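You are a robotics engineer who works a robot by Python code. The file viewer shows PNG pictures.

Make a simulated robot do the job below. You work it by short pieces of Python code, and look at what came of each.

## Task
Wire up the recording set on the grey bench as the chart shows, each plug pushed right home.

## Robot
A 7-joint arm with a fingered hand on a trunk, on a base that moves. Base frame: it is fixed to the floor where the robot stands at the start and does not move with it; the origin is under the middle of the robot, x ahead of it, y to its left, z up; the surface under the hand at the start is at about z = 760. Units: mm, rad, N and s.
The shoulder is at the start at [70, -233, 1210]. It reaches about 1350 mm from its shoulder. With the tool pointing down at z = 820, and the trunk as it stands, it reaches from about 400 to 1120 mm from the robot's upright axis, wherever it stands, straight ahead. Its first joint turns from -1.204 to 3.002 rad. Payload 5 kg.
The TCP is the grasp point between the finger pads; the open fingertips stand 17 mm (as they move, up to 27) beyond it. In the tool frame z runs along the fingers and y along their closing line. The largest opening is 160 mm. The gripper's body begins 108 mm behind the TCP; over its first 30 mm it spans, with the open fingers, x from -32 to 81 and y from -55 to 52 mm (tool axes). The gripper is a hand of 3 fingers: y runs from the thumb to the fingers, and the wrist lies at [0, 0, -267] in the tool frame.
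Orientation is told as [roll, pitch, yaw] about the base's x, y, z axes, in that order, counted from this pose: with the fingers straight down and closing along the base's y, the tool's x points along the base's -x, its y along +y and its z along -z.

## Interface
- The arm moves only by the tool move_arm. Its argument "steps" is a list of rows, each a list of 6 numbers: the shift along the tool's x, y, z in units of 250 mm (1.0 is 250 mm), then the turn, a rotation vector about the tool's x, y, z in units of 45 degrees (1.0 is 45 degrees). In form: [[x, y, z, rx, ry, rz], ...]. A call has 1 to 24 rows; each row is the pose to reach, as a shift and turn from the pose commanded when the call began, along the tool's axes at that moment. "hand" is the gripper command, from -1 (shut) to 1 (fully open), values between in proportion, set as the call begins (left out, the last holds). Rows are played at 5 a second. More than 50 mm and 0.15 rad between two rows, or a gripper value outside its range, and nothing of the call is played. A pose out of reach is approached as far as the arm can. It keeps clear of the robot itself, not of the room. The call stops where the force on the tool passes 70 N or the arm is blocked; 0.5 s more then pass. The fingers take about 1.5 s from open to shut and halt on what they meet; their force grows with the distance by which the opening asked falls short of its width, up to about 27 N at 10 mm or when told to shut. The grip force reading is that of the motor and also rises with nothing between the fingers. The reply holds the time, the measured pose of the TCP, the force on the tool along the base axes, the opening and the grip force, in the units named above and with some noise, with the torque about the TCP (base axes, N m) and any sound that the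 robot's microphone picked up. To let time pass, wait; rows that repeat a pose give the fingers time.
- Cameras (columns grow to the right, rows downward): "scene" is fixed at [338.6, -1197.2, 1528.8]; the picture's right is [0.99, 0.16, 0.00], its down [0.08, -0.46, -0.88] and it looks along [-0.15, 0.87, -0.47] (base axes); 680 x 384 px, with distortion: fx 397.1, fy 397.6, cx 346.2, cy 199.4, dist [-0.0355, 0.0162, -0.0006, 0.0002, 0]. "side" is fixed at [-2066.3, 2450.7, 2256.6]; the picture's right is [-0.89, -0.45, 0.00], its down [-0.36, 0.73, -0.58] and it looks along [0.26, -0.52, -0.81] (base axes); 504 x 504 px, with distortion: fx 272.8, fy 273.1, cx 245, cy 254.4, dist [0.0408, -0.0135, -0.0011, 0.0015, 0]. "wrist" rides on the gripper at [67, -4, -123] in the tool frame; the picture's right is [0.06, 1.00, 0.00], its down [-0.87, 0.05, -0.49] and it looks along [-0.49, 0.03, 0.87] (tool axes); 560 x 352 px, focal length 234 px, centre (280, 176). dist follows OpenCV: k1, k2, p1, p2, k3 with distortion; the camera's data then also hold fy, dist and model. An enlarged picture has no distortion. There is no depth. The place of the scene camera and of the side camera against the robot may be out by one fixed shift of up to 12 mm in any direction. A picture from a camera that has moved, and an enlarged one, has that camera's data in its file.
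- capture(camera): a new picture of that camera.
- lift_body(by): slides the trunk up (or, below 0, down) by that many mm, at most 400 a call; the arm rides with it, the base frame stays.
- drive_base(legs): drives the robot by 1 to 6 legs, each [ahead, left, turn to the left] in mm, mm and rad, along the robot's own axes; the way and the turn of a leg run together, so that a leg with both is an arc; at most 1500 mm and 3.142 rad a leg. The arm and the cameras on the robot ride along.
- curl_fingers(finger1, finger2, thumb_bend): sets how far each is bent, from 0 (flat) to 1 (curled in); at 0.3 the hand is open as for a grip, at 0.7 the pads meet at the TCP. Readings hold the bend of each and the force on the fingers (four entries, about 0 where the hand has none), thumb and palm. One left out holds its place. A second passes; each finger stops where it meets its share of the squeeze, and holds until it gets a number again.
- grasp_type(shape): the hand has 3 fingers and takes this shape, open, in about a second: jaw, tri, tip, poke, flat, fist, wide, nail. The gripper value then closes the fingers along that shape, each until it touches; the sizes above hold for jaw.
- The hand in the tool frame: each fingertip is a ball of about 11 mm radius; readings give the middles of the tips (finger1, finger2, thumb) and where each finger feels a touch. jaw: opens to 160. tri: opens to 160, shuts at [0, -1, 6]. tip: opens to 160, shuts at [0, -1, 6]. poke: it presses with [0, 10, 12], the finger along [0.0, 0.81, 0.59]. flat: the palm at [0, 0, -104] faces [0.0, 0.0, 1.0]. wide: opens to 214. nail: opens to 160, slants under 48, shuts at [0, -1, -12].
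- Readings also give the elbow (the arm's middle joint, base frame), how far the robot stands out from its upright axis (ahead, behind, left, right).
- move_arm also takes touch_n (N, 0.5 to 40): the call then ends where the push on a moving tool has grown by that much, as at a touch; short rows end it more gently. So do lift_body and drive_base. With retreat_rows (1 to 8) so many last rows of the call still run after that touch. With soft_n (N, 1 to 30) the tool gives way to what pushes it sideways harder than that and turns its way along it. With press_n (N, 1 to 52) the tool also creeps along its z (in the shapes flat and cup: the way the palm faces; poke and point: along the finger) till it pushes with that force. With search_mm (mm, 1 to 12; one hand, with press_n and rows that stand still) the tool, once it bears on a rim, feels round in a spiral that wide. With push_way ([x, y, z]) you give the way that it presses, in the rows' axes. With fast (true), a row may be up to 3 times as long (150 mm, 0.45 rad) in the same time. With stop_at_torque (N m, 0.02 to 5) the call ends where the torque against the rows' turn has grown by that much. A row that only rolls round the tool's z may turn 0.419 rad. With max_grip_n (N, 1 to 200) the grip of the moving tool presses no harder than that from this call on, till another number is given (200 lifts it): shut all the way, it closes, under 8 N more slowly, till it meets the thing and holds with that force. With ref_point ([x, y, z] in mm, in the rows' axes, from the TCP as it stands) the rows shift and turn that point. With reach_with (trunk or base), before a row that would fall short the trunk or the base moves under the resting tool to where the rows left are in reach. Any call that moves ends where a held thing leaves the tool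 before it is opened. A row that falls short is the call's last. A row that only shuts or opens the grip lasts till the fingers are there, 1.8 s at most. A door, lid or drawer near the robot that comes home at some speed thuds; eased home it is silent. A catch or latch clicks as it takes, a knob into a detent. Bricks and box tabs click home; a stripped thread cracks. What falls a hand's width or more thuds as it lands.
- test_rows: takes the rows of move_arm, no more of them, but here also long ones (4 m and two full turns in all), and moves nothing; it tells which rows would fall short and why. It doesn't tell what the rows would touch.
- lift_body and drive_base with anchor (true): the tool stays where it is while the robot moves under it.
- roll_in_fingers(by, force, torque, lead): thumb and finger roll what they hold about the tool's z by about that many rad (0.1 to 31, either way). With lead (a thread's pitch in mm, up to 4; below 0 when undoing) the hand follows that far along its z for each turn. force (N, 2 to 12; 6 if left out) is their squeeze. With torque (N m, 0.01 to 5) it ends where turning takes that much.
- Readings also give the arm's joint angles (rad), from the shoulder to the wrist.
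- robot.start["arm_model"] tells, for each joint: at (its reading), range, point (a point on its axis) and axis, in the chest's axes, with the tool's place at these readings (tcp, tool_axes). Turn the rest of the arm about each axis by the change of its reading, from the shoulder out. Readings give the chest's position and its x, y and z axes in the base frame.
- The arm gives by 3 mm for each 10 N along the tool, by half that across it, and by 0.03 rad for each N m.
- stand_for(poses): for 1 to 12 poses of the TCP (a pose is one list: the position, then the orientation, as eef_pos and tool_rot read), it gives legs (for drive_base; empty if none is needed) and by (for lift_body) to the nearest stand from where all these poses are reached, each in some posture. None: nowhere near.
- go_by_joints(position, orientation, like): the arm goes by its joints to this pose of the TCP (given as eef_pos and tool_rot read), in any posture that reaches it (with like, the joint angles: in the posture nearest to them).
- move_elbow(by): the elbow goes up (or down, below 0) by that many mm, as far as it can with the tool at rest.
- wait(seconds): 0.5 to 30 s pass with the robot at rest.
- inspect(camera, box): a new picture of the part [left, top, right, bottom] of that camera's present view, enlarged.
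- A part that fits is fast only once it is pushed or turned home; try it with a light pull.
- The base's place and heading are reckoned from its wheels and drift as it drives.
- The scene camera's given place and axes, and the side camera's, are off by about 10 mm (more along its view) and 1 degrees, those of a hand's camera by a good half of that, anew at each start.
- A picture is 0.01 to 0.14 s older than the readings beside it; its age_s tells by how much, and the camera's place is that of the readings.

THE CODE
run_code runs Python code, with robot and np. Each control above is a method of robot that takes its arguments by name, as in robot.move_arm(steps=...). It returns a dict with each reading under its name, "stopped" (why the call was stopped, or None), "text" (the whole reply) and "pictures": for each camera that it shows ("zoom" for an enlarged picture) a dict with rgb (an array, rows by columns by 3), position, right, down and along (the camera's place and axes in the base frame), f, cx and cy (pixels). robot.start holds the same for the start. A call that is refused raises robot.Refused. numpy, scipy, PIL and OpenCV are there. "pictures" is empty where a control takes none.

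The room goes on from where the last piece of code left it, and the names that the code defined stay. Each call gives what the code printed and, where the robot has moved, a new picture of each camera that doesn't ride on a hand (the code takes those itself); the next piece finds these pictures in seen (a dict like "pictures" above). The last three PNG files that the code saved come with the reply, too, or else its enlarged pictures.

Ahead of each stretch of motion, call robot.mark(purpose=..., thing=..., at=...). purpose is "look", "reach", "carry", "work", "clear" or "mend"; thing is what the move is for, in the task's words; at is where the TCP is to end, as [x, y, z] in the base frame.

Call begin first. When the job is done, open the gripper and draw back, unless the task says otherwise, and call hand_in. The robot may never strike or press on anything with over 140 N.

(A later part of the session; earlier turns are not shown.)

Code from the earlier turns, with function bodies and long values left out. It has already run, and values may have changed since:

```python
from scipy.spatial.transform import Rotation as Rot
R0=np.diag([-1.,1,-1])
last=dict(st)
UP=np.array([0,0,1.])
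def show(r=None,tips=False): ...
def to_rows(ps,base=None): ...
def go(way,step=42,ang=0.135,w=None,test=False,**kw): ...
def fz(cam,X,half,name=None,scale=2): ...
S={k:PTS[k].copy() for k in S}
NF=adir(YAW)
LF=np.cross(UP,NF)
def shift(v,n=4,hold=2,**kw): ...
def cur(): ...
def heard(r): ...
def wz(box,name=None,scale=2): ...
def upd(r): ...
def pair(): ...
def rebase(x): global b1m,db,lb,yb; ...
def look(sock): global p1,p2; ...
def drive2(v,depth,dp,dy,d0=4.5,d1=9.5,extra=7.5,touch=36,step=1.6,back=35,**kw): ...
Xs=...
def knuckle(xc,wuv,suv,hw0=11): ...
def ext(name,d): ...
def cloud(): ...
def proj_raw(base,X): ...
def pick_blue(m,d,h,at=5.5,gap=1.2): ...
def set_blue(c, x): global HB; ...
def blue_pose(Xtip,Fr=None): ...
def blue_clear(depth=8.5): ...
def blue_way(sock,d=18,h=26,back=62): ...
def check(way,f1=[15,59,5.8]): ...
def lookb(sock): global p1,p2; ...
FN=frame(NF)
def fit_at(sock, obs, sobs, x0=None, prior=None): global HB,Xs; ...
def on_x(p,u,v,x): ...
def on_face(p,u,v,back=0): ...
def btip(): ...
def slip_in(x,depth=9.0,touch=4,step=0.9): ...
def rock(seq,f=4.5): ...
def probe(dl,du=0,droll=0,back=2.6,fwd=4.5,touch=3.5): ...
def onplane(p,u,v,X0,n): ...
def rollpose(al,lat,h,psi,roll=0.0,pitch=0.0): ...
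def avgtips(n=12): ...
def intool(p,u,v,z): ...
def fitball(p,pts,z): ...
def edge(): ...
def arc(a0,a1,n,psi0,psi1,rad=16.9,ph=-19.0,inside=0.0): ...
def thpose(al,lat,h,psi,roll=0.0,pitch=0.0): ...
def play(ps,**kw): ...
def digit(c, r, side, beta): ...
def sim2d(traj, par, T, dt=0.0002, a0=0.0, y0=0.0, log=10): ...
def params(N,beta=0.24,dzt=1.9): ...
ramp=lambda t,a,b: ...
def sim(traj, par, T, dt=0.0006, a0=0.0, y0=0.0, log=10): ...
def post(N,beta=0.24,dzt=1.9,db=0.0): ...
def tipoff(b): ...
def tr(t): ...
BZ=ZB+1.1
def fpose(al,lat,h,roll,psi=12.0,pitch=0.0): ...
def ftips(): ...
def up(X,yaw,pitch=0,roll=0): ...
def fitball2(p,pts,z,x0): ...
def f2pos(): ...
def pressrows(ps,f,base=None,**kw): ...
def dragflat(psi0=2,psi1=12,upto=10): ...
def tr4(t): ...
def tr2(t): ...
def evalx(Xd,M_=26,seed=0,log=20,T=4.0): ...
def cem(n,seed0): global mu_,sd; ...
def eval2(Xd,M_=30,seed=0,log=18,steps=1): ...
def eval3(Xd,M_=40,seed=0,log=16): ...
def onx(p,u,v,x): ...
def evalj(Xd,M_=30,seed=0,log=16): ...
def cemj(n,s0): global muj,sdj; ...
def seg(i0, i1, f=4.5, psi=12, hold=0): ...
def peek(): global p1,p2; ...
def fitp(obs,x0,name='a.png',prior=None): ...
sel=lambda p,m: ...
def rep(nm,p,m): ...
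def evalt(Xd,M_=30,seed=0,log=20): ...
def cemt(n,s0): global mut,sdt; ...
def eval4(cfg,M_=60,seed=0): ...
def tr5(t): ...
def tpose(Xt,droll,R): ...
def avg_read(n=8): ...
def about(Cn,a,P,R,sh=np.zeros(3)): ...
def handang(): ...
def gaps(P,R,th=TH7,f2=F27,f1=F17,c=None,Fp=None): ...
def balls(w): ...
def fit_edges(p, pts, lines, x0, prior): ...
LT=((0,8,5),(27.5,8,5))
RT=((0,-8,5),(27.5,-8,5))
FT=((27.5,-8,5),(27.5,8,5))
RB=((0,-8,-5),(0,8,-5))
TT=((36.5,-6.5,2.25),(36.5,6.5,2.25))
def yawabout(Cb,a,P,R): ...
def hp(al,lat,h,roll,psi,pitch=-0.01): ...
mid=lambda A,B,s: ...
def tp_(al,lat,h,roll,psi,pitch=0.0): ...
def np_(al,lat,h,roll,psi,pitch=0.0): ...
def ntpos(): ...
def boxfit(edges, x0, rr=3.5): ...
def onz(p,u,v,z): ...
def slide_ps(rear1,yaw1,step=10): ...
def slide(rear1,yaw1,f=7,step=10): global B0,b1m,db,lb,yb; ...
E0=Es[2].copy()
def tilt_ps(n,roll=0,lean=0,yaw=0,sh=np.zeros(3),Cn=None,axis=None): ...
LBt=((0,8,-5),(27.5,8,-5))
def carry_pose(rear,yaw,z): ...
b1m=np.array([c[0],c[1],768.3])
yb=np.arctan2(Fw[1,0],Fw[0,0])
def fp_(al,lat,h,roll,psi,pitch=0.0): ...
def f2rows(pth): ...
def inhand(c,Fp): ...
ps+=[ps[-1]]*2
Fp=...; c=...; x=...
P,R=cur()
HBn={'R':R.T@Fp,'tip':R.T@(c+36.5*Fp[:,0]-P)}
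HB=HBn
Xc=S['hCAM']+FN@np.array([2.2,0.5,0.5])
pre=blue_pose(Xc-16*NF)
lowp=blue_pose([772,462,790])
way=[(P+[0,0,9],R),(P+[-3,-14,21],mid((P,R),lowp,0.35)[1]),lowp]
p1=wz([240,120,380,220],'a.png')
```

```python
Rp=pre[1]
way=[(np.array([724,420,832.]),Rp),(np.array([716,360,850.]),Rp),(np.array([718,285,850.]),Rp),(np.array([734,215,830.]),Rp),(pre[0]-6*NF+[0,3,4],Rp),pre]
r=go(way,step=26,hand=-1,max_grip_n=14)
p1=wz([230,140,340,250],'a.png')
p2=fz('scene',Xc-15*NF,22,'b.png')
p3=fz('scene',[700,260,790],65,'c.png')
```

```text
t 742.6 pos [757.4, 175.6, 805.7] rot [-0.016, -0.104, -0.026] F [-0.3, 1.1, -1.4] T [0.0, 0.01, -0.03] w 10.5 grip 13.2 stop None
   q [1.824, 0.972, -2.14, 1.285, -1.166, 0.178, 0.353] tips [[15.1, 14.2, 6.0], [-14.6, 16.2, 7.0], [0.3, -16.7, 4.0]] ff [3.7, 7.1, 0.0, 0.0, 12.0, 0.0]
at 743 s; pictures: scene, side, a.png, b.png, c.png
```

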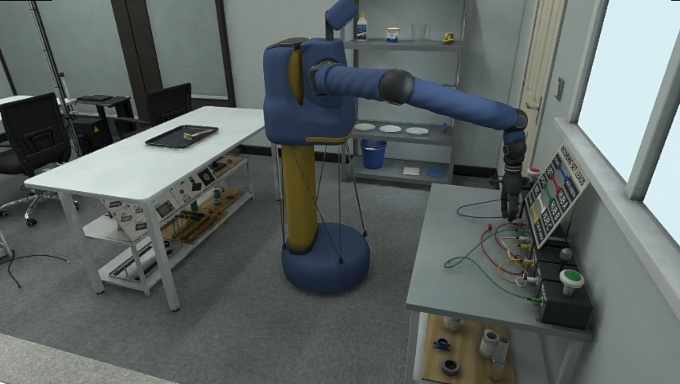

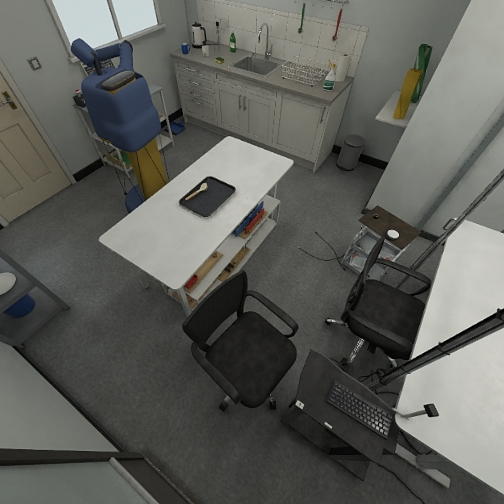

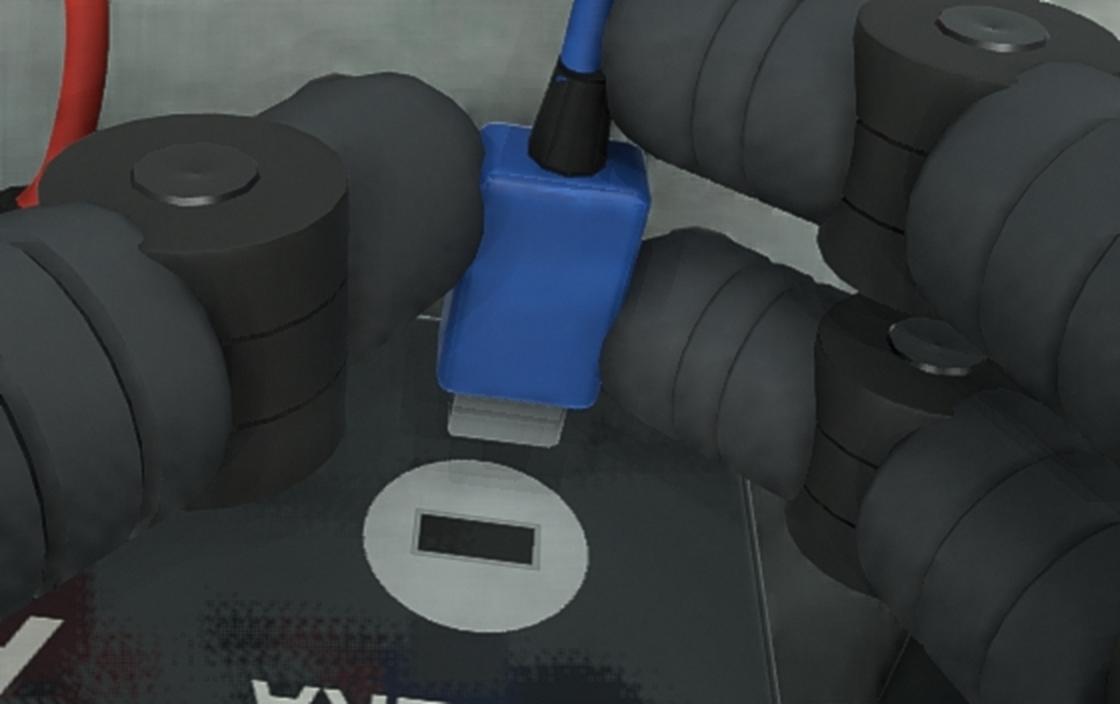

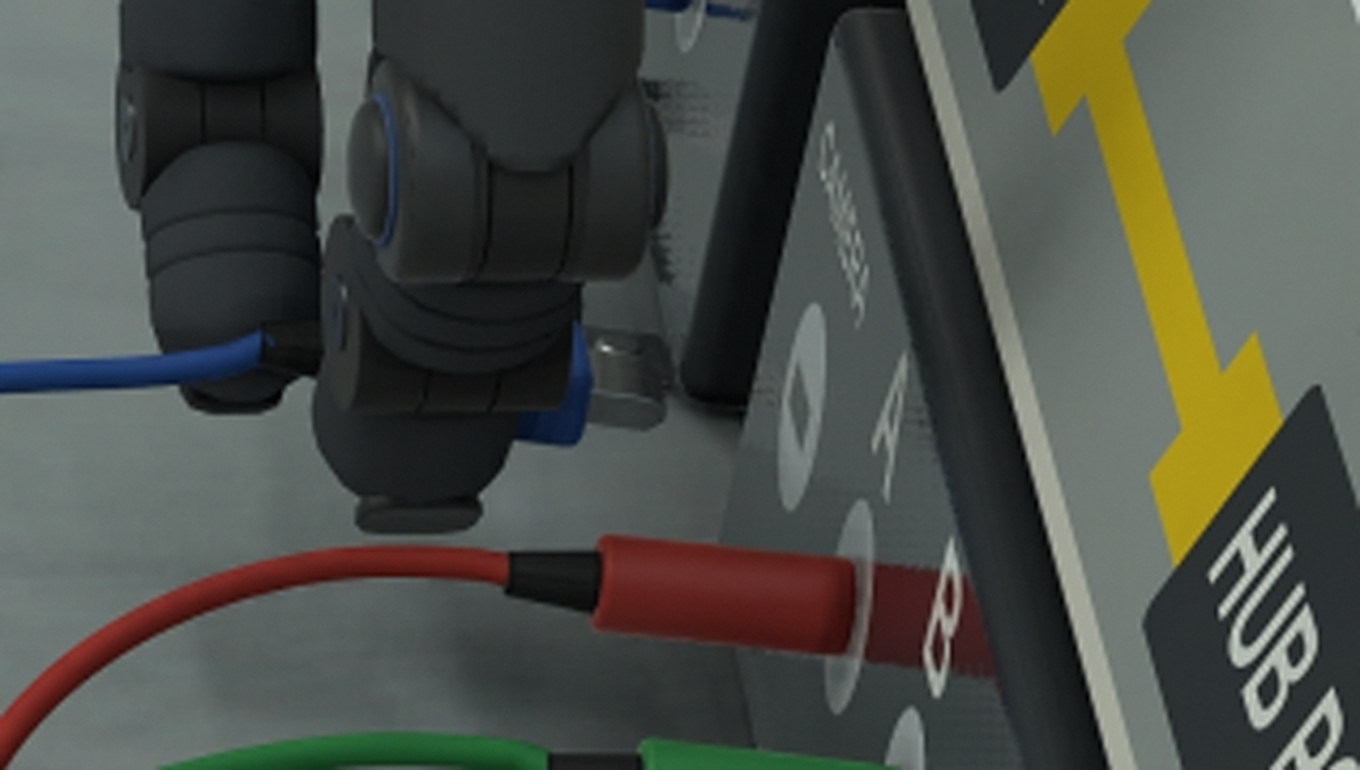

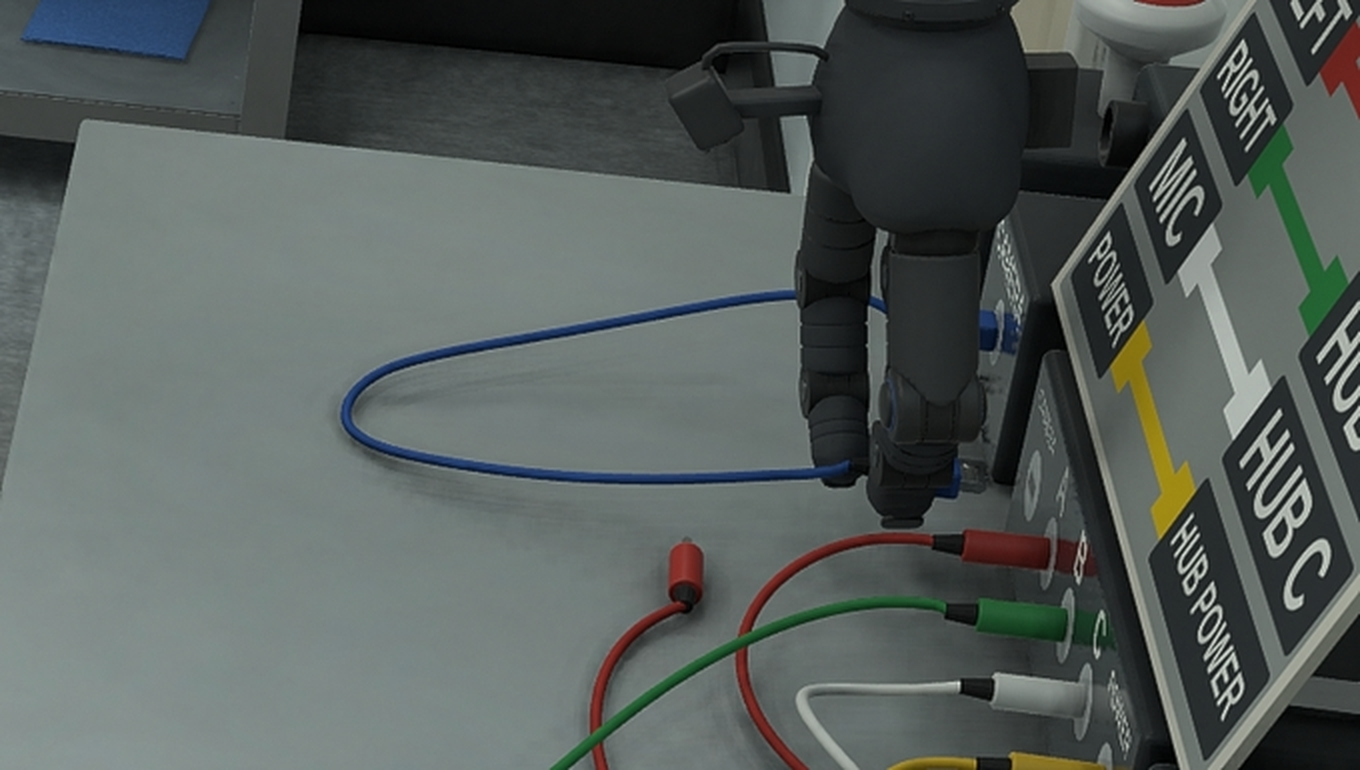

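```python
obs=[(p1,436,390,(27.5,-8,5)),(p1,595,410,(27.5,8,5)),(p1,649,201,(0,8,5)),(p1,483,178,(0,-8,5)),(p1,483,121,(0,-8,-5)),(p1,643,145,(0,8,-5)),(p1,502,442,(36.5,0,2.25)),
     (p2,666,402,(36.5,-6.5,2.25)),(p2,662,431,(36.5,-6.5,-2.25)),(p2,578,446,(27.5,-8,-5)),(p2,582,322,(27.5,8,5)),(p2,263,350,(-9.7,0,0))]
sobs=[(p1,476.5,538.5,(0,0,0)),(p1,364,523,(0,-13,0)),(p1,587,553,(0,13,0)),(p1,482,460,(0,0,-13)),(p1,472,631,(0,0,13)),(p2,802,407,(0,0,0))]
x=fit_at('hCAM',obs,sobs)
P,R=cur(); Fw=R@HB['R']; c=P+R@HB['tip']-36.5*Fw[:,0]; inhand(c,Fw)
Pn,Rn=blue_pose(Xs+9*NF); print(Rot.from_matrix(Rn@R0.T).as_euler('xyz'),{k:(FN.T@(Pn+Rn@np.array(v,float)-Xs)).round(0) for k,v in {'f2':(-14.6,16.2,7),'f2 dist':(-15,38,-18.5),'f2 mid':(-15,58,-53),'th dist':(0,-39.5,-18.5),'th mid':(0,-62,-56),'block':(-47,0,-128),'block2':(-47,-20,-128)}.items()})
```

```text
tip rel [-16.19   0.41  -0.9 ] +- [0.25 0.35 0.35] yaw,pitch,roll [-0.63 -0.36 -2.33] +- [0.65 0.67 1.53] socket shift [ 2.9  -0.25 -0.46] scene [-2.73 -0.66] 
res [ 1.02  0.85 -0.68  0.4   0.29 -0.9  -0.08 -0.89 -0.02 -0.65 -0.33 -1.    0.04  1.21  0.54 -0.17 -0.29  0.87  0.6   0.99  0.25 -0.37 -0.21 -1.41  0.08  0.33
  0.44  0.76  0.04  0.29 -0.16  0.14 -0.45 -1.17 -0.34  0.07  0.97 -0.08 -0.15 -1.37 -0.33]
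balls in plug frame [array([-12.8,  11. ,  -0.9]), array([16.4, 16.3,  1.2]), array([  5.1, -18.1,   1.8])] touch [array([-12.1,   3.4,  -0.6]), array([16.5,  8.5,  1.8]), array([ 5.7, -8.3,  2.2])]
[ 0.03 -0.1  -0.02] {'f2': array([-11.,  16.,   1.]), 'f2 dist': array([-16.,  37.,  27.]), 'f2 mid': array([-21.,  56.,  62.]), 'th dist': array([-22., -42.,  24.]), 'th mid': array([-23., -65.,  60.]), 'block': array([  9.,  -1., 138.]), 'block2': array([ 12., -21., 138.])}
at 743 s; pictures: a.png, b.png
```

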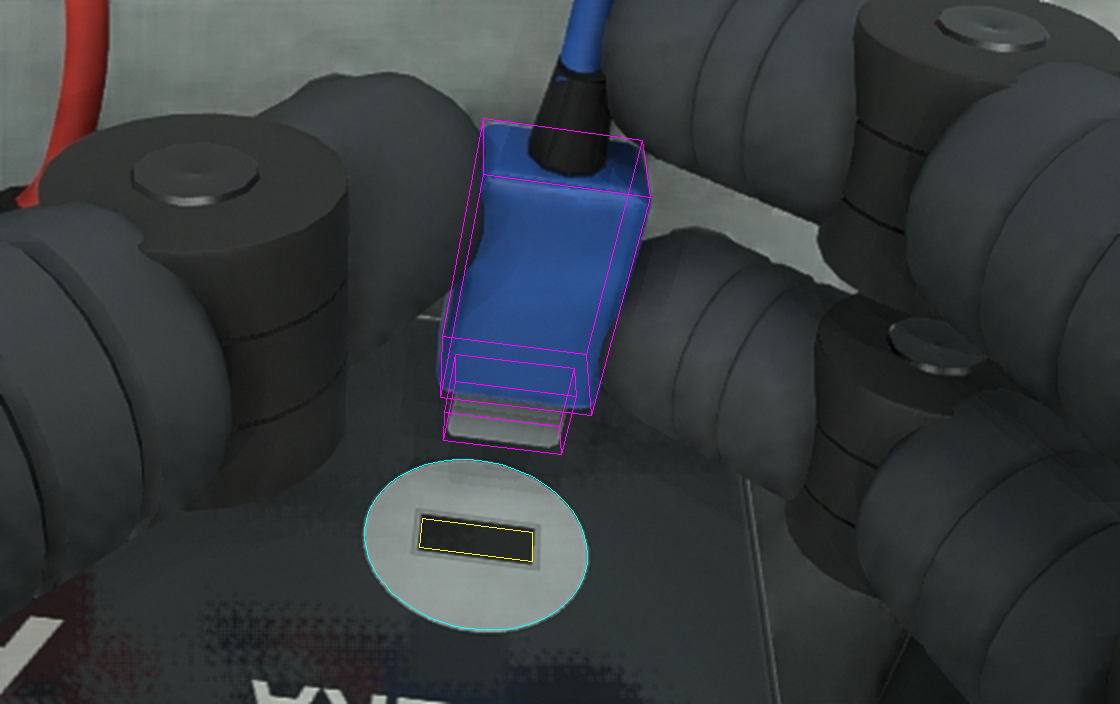

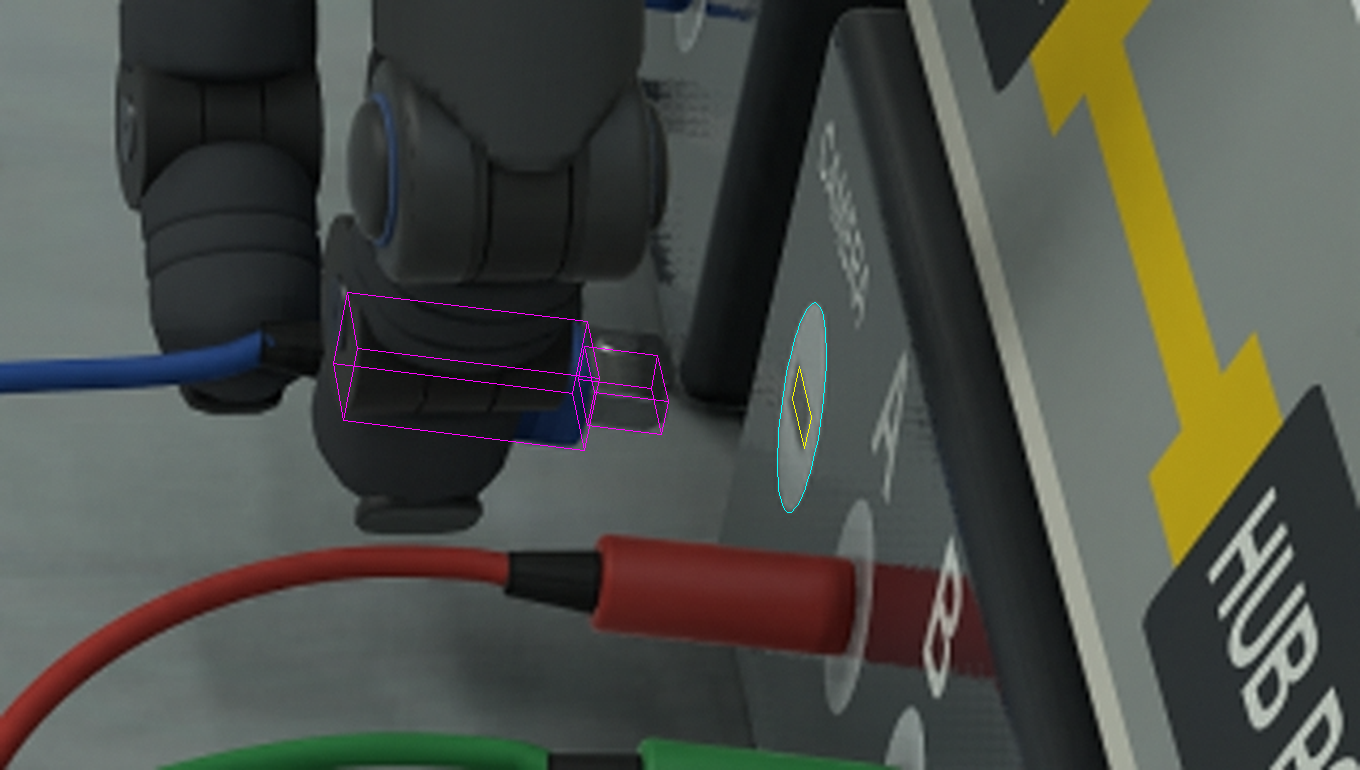

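```python
ps=[blue_pose(Xs-8*NF),blue_pose(Xs-3*NF)]
r=go(ps,step=5,ang=0.03,hand=-1,max_grip_n=18); btip()
p1=wz([240,150,320,230],'a.png')
p2=fz('scene',Xs-15*NF,22,'b.png')
```

```text
t 743.8 pos [770.0, 173.6, 807.8] rot [0.029, -0.102, -0.016] F [0.5, 0.8, -0.6] T [-0.02, 0.0, 0.0] w 10.5 grip 18.2 stop None
   q [1.806, 0.955, -2.129, 1.22, -1.159, 0.241, 0.305] tips [[15.1, 14.2, 6.0], [-15.7, 16.0, 5.5], [0.1, -15.6, 3.5]] ff [4.9, 9.3, 0.0, 0.0, 15.8, 0.0]
tab tip rel [-2.98  0.69  1.33] F [ 0.39  0.86 -0.6 ] touch [array([-51.29,   3.42,   1.03]), array([-22.77,   8.88,   2.97]), array([-33.47,  -7.28,   3.79])]
at 744 s; pictures: scene, side, a.png, b.png
```

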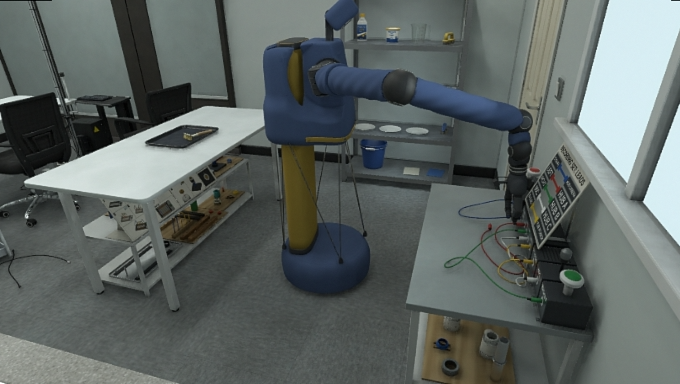

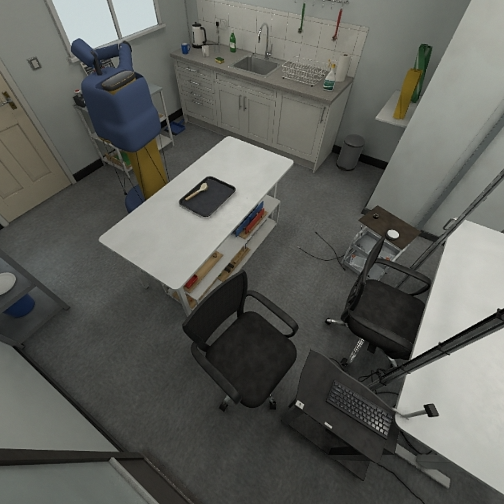

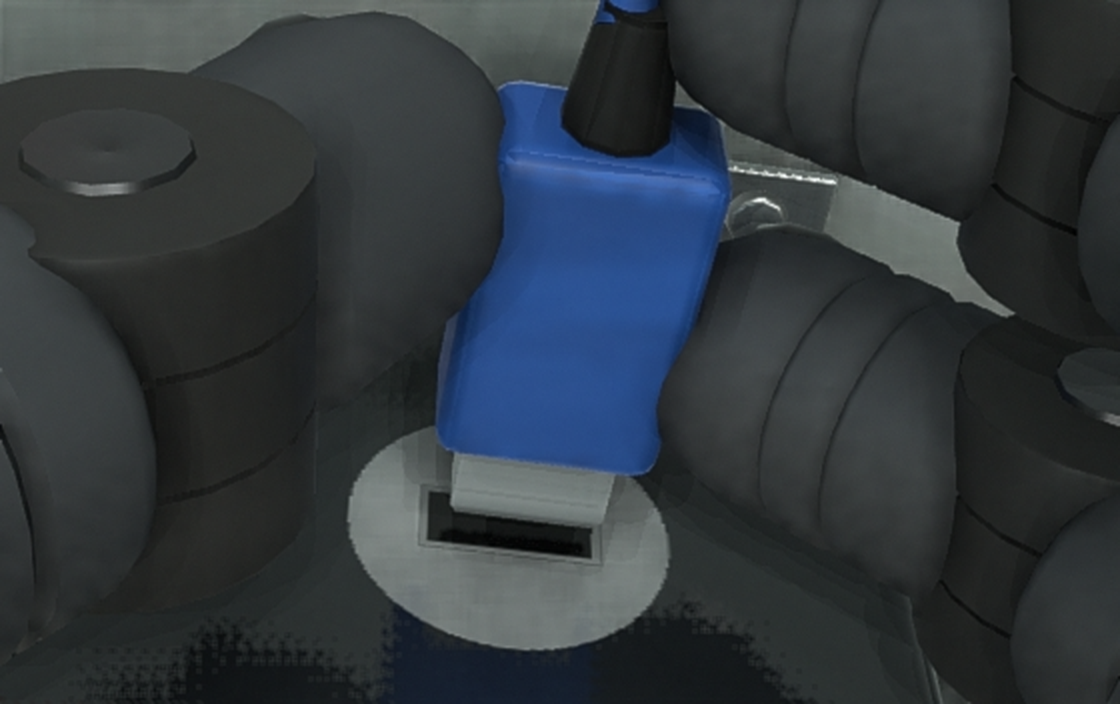

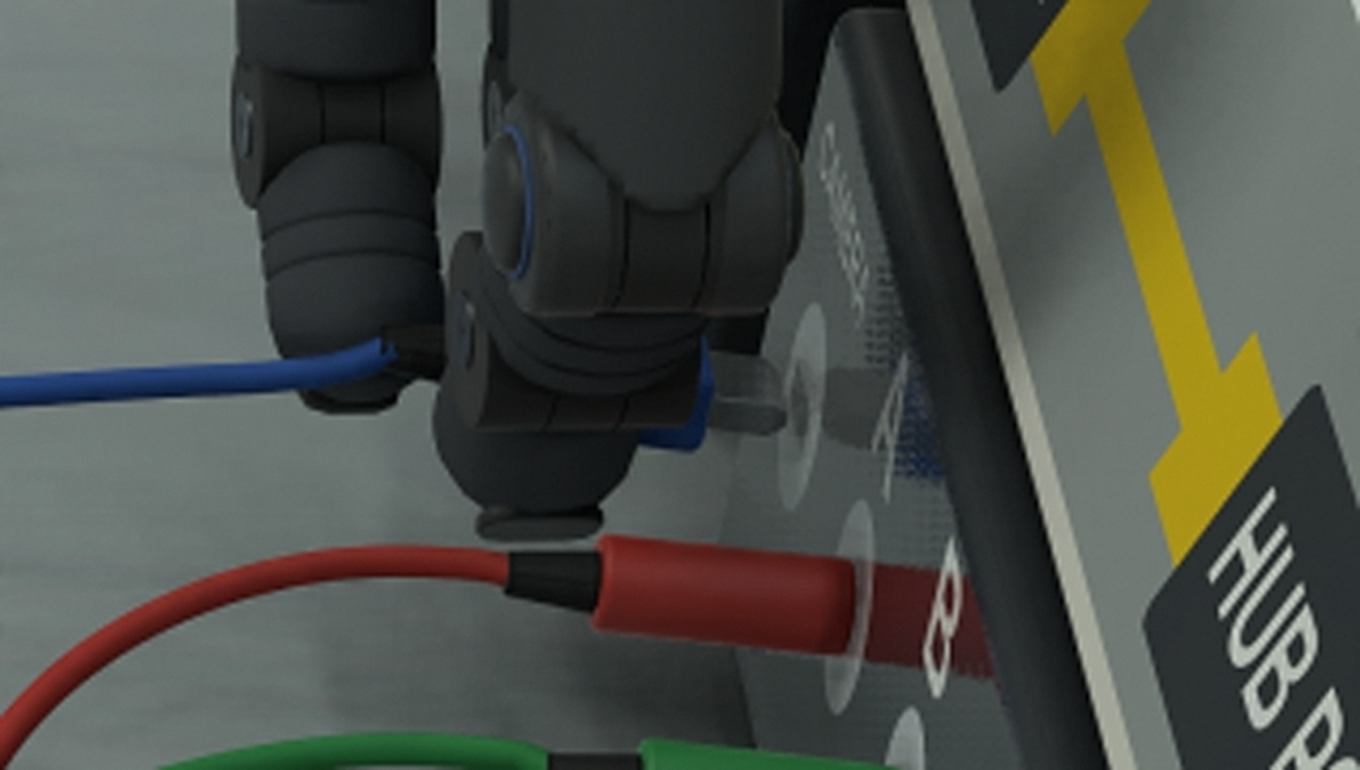

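```python
robot.mark(purpose='work',thing='blue plug into hub CAMERA',at=[float(v) for v in blue_pose(Xs+9*NF)[0]])
P,R=cur(); cc=-0.8*LF-0.3*UP
ps=[(P+cc+0.5*NF,R)]+[(P+cc+d*NF,R) for d in np.arange(1.7,7.8,1.2)]
r=upd(robot.move_arm(steps=to_rows(ps),touch_n=8,hand=-1,max_grip_n=20)); show(); btip(); print(heard(r))
p1=wz([240,150,320,230],'a.png')
p2=fz('scene',Xs-15*NF,22,'b.png')
```

```text
t 745.5 pos [776.6, 171.3, 807.8] rot [0.027, -0.1, -0.016] F [-5.9, 2.2, 0.2] T [0.01, 0.0, -0.01] w 10.7 grip 20.2 stop None
   q [1.801, 0.942, -2.129, 1.194, -1.159, 0.251, 0.295] tips [[15.1, 14.2, 6.0], [-14.7, 16.1, 7.3], [0.1, -15.6, 3.5]] ff [5.2, 10.3, 0.0, 0.0, 18.0, 0.1]
tab tip rel [ 3.15 -0.71  1.25] F [-6.13  1.42  0.2 ] touch [array([-44.94,   2.43,   2.38]), array([-17.28,   7.92,   2.77]), array([-28.14,  -9.56,   3.67])]
[]
at 746 s; pictures: scene, side, a.png, b.png
```

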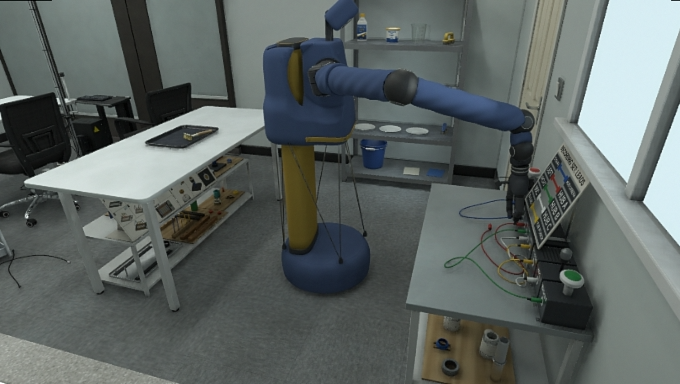

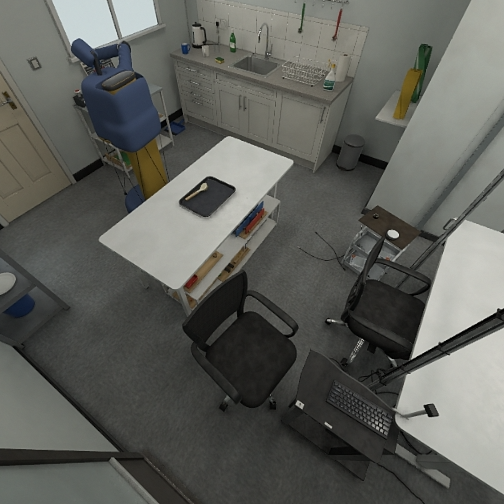

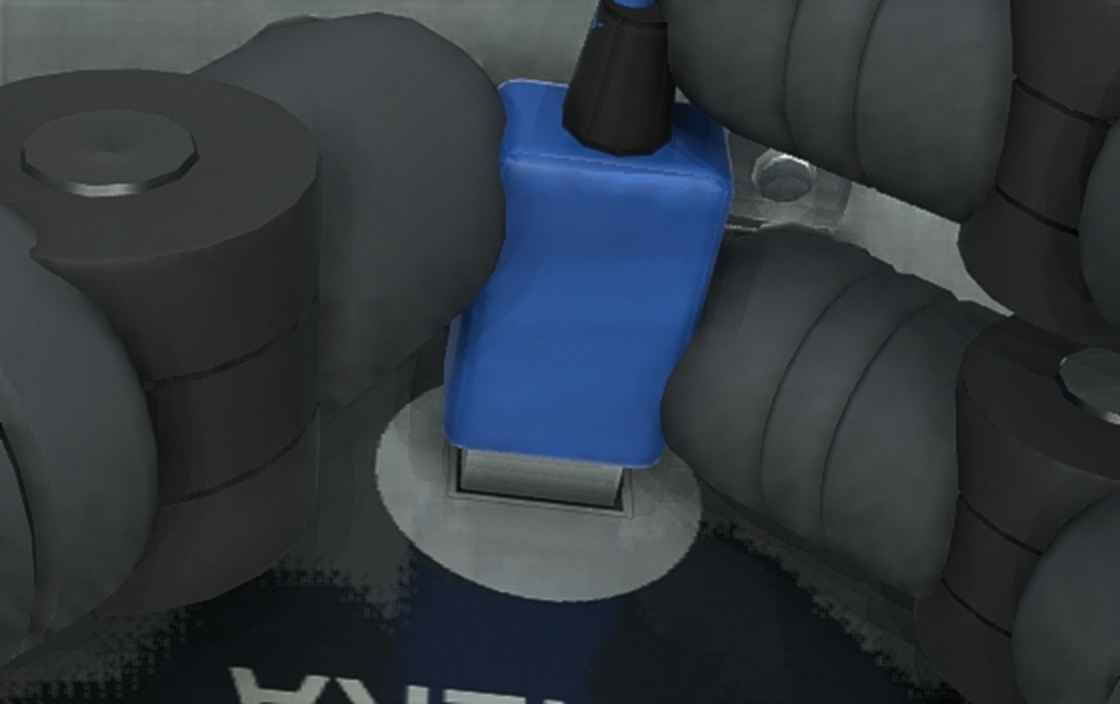

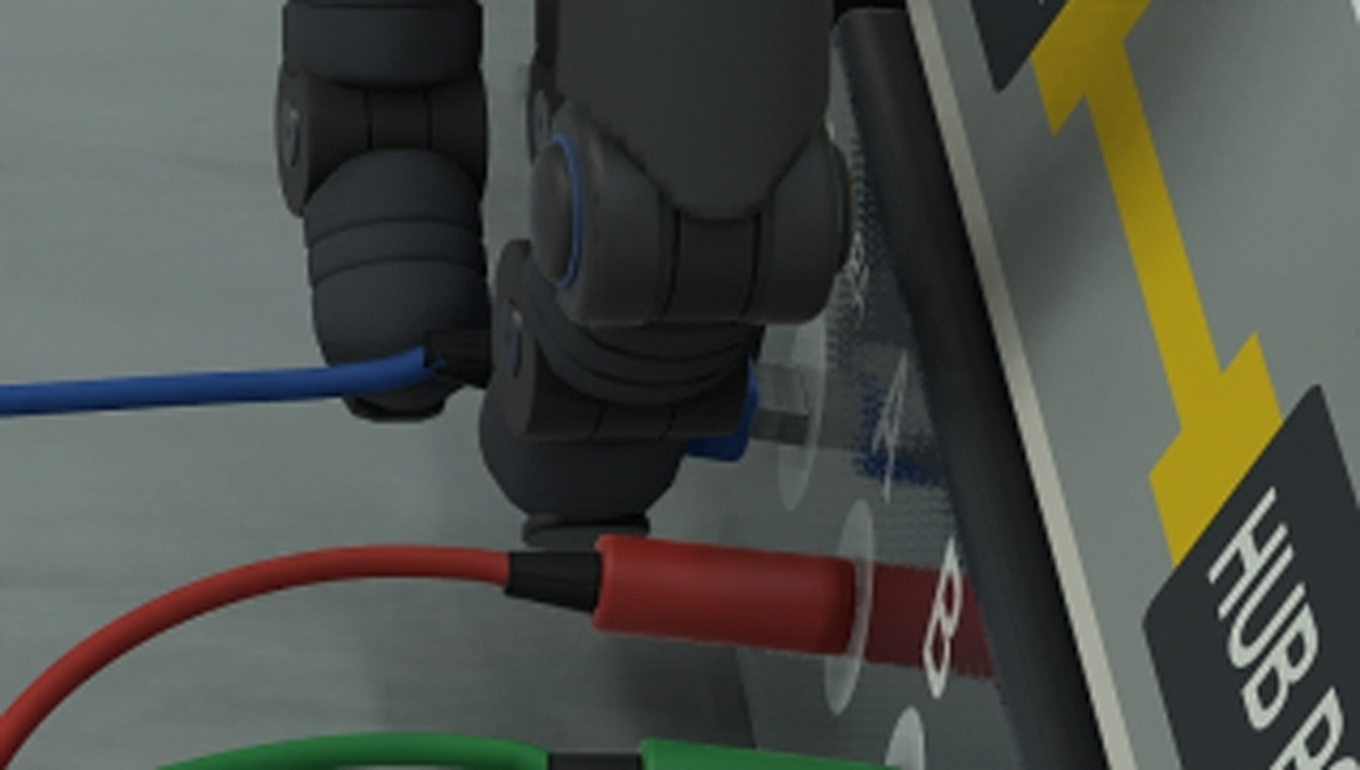

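```python
P,R=cur()
ps=[(P+d*NF+0.2*LF*min(1,d/4),R) for d in np.arange(1.3,11.8,1.3)]; ps+=[ps[-1]]
r=upd(robot.move_arm(steps=to_rows(ps),touch_n=20,hand=-1,max_grip_n=200)); show(); btip(); print(heard(r))
p1=wz([240,150,320,230],'a.png')
p2=fz('scene',Xs-15*NF,22,'b.png')
```

```text
t 747.7 pos [782.0, 169.3, 807.6] rot [0.03, -0.097, -0.016] F [-24.4, 3.7, 0.4] T [0.01, 0.09, 0.06] w 11.0 grip 27.3 stop None
   q [1.792, 0.916, -2.143, 1.155, -1.154, 0.276, 0.284] tips [[15.1, 14.2, 6.0], [-14.7, 16.1, 7.3], [-0.4, -15.5, 4.1]] ff [8.2, 18.4, 0.1, 0.0, 25.3, 0.0]
tab tip rel [ 9.44 -0.9   0.41] F [-24.67   0.53   0.4 ] touch [array([-39.09,   2.35,   2.13]), array([-7.99, 10.54,  3.43]), array([-21.31,  -9.19,   2.13])]
['heard: snap']
at 748 s; pictures: scene, side, a.png, b.png
```

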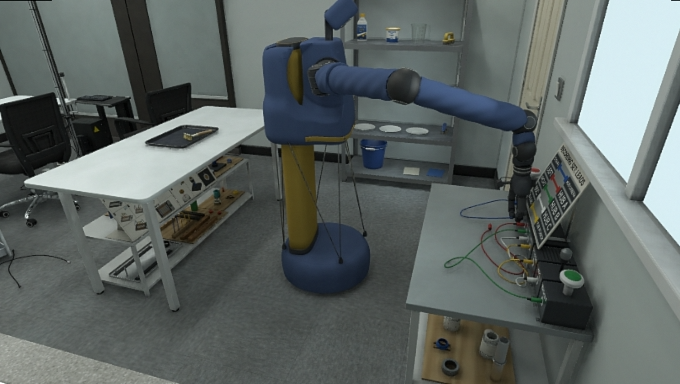

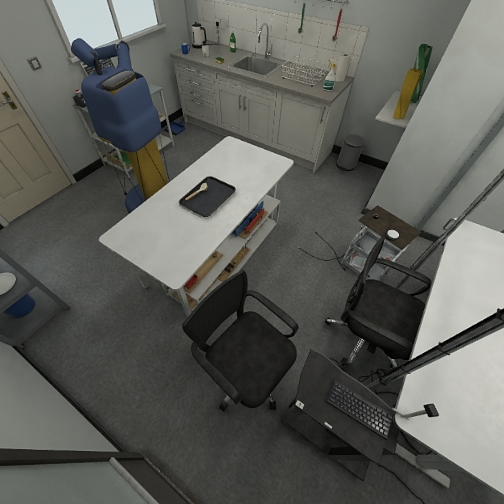

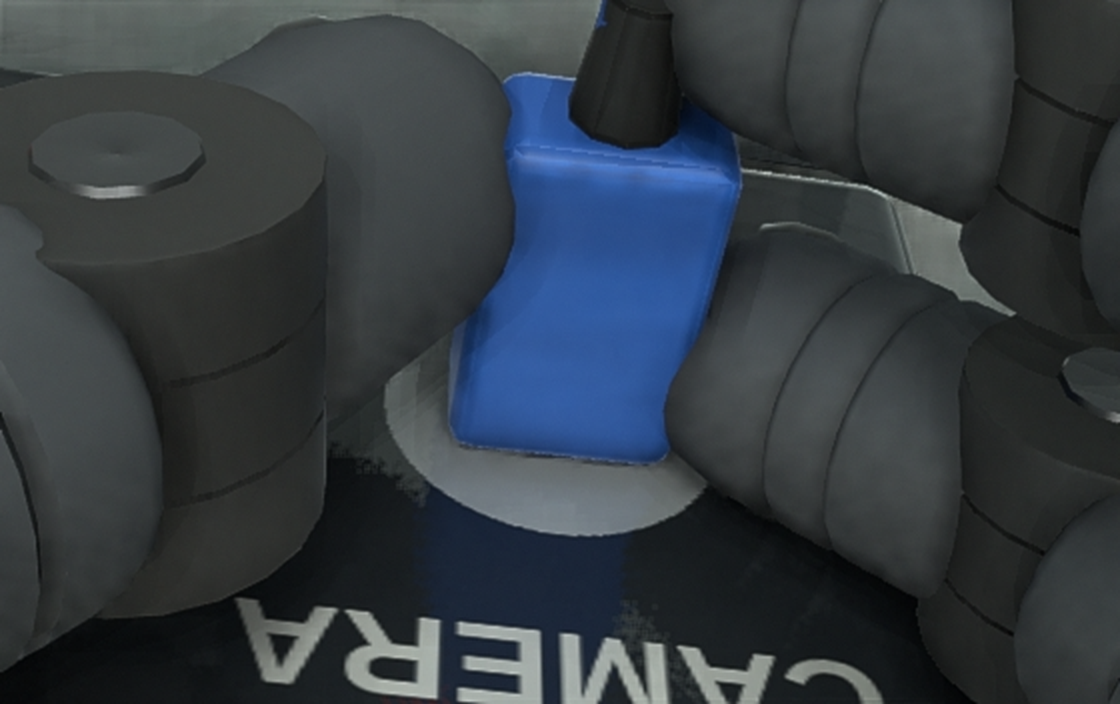

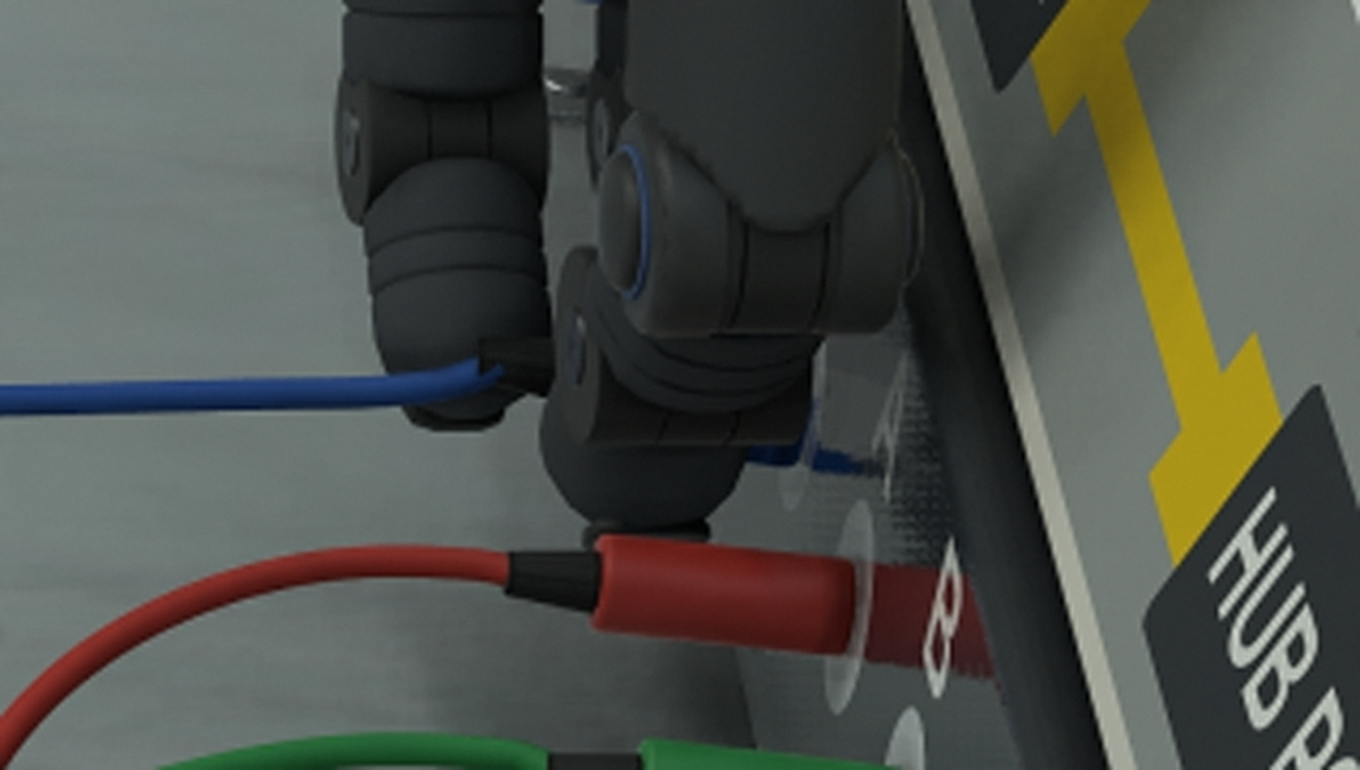

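```python
r=shift(-9.4*NF-0.4*LF,n=3,hold=1); btip()
p0=wz([240,150,320,230],'c.png')
P,R=cur(); print(heard(r))
robot.mark(purpose='clear',thing='blue plug in hub CAMERA',at=[float(v) for v in P-25*NF+[0,0,50]])
r=upd(robot.move_arm(steps=to_rows([(P+0.8*NF,R),(P+0.3*NF,R),(P-1*NF+[0,0,1],R)]),hand=24/80-1)); show()
if not r['stopped']:
    P,R=cur(); r=go([(P-4*NF+[0,0,18],R),(P-28*NF+[0,0,50],R)],step=18)
p1=wz(None,'a.png')
p2=fz('scene',[715,180,780],36,'b.png')
```

```text
t 748.7 pos [780.5, 171.0, 808.9] rot [0.027, -0.105, -0.018] F [2.5, -3.6, -2.7] T [-0.01, 0.01, -0.02] w 11.0 grip 27.2 stop None
   q [1.799, 0.934, -2.136, 1.183, -1.15, 0.257, 0.297] tips [[15.1, 14.2, 6.0], [-14.7, 16.1, 7.3], [-0.1, -16.4, 4.0]] ff [7.1, 14.1, 0.1, 0.0, 26.7, 0.1]
[]
tab tip rel [ 7.89 -0.34  1.96] F [ 2.94 -3.25 -2.7 ] touch [array([-41.02,   1.95,   3.08]), array([-11.05,   9.07,   3.98]), array([-23.75,  -9.2 ,   4.52])]
[]
t 750.6 pos [778.7, 169.9, 809.2] rot [0.027, -0.105, -0.018] F [0.7, -1.2, -0.1] T [-0.02, -0.05, 0.0] w 25.1 grip 0.0 stop None
   q [1.801, 0.937, -2.135, 1.187, -1.152, 0.255, 0.295] tips [[14.6, 22.0, 6.1], [-14.6, 22.8, 5.7], [-0.3, -24.2, 3.9]] ff [0.1, 0.1, 0.1, 0.1, 0.0, 0.0]
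t 751.9 pos [750.0, 174.4, 858.1] rot [0.027, -0.107, -0.018] F [0.7, 0.6, 0.1] T [-0.02, -0.01, -0.01] w 25.1 grip 0.1 stop None
   q [1.88, 1.002, -2.112, 1.295, -1.232, 0.222, 0.314] tips [[14.6, 22.0, 6.1], [-14.6, 22.8, 5.7], [-0.3, -24.2, 3.9]] ff [0.0, 0.0, 0.1, 0.1, 0.0, 0.1]
at 752 s; pictures: scene, side, c.png, a.png, b.png
```

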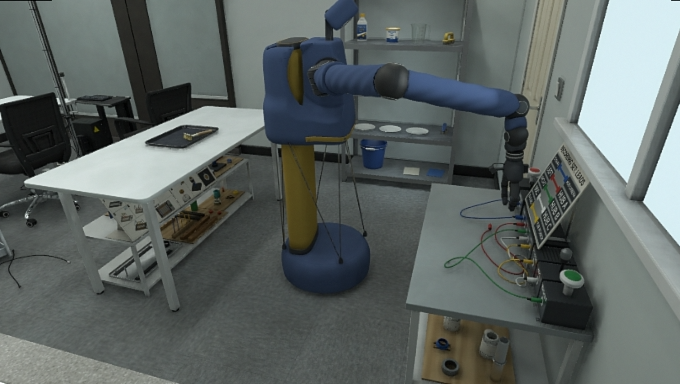

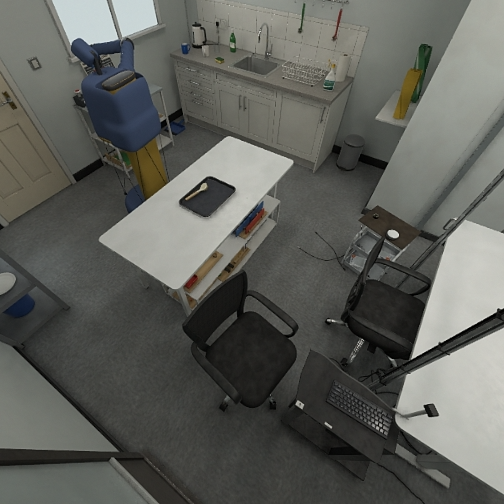

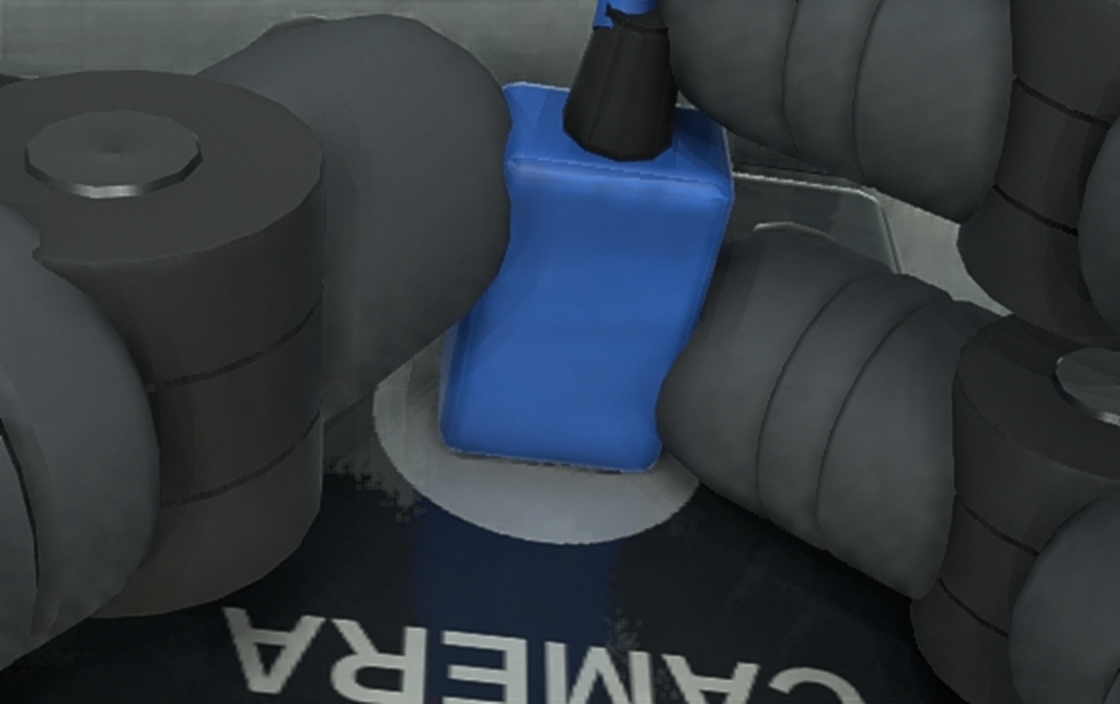

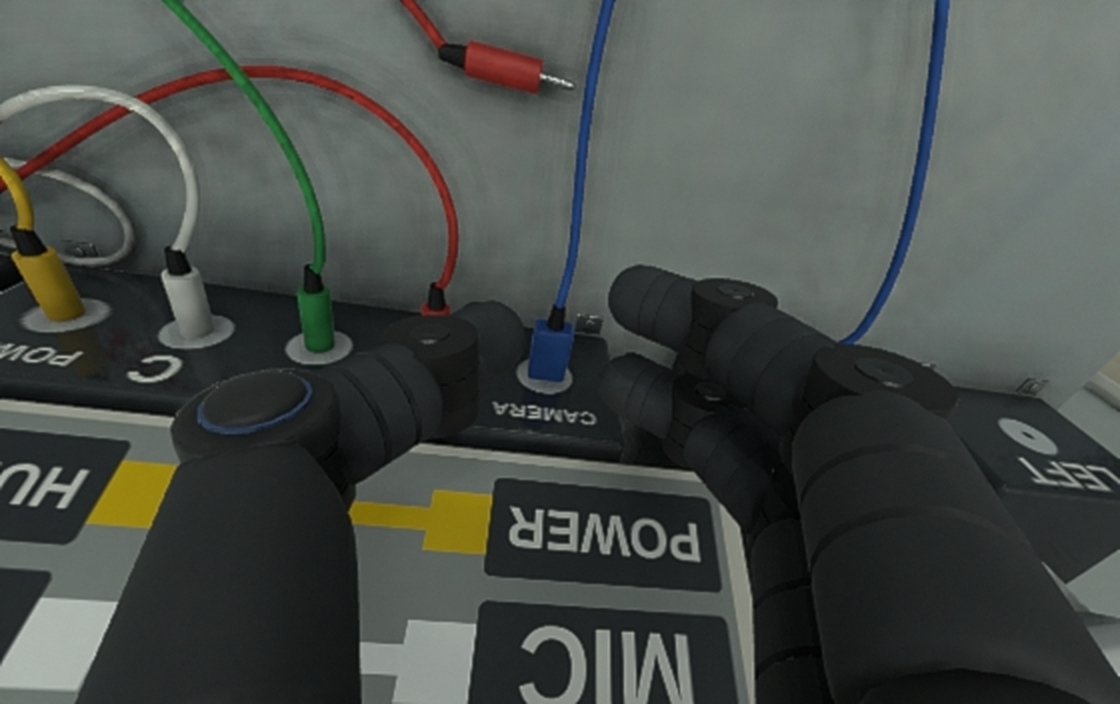

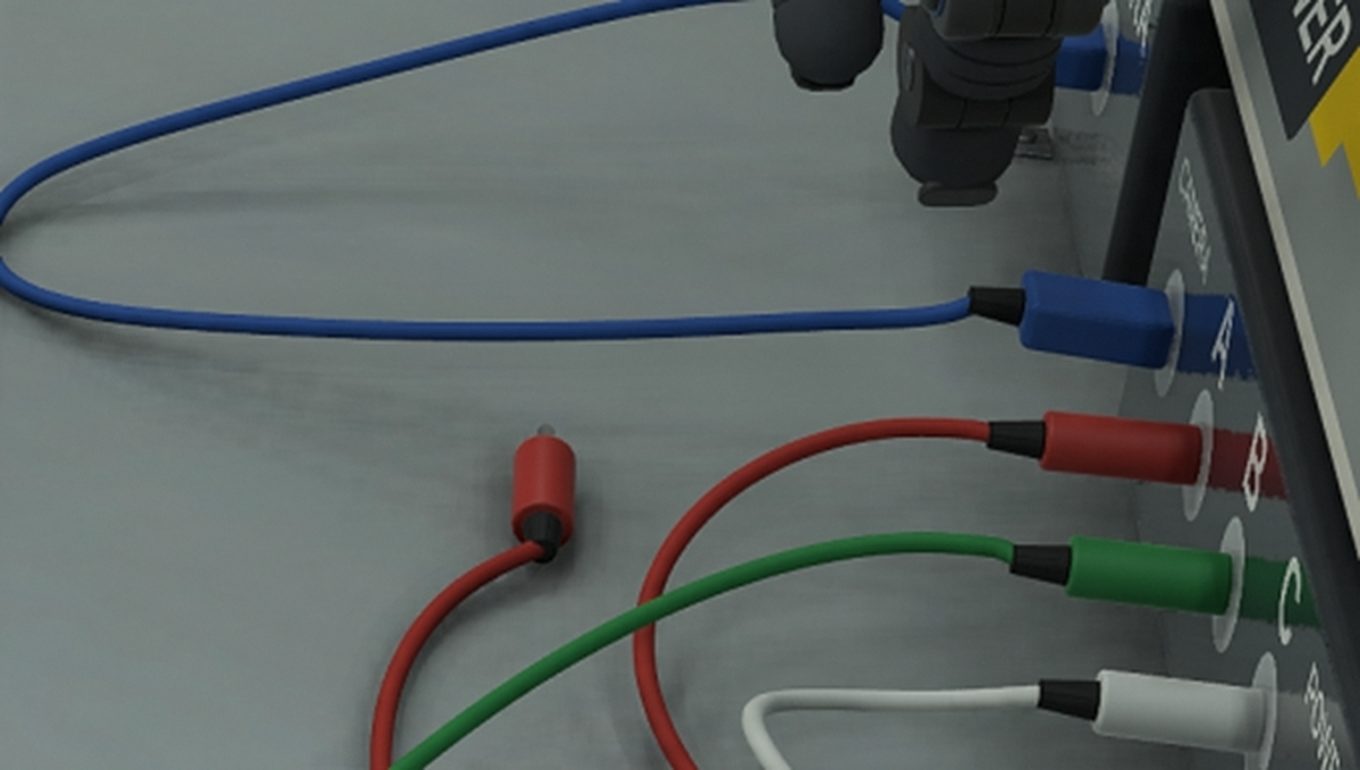

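```python
p2=fz('scene',[720,20,775],62,'a.png')
p3=fz('scene',[740,-60,770],30,'b.png')
print(S)
```

```text
{'LEFT': array([839.3 , 438.12, 802.1 ]), 'CAM': array([822.03, 304.17, 801.44]), 'hCAM': array([805.93, 180.46, 801.81]), 'A': array([799.22, 130.76, 801.91]), 'B': array([793.27,  81.05, 801.53]), 'C': array([786.85,  31.09, 802.05]), 'hPOW': array([780.39, -17.87, 802.04]), 'POW': array([ 768.83, -107.08,  801.59]), 'MIC': array([ 756.86, -199.35,  802.07]), 'RIGHT': array([ 744.59, -291.18,  802.13])}
at 752 s; pictures: a.png, b.png
```

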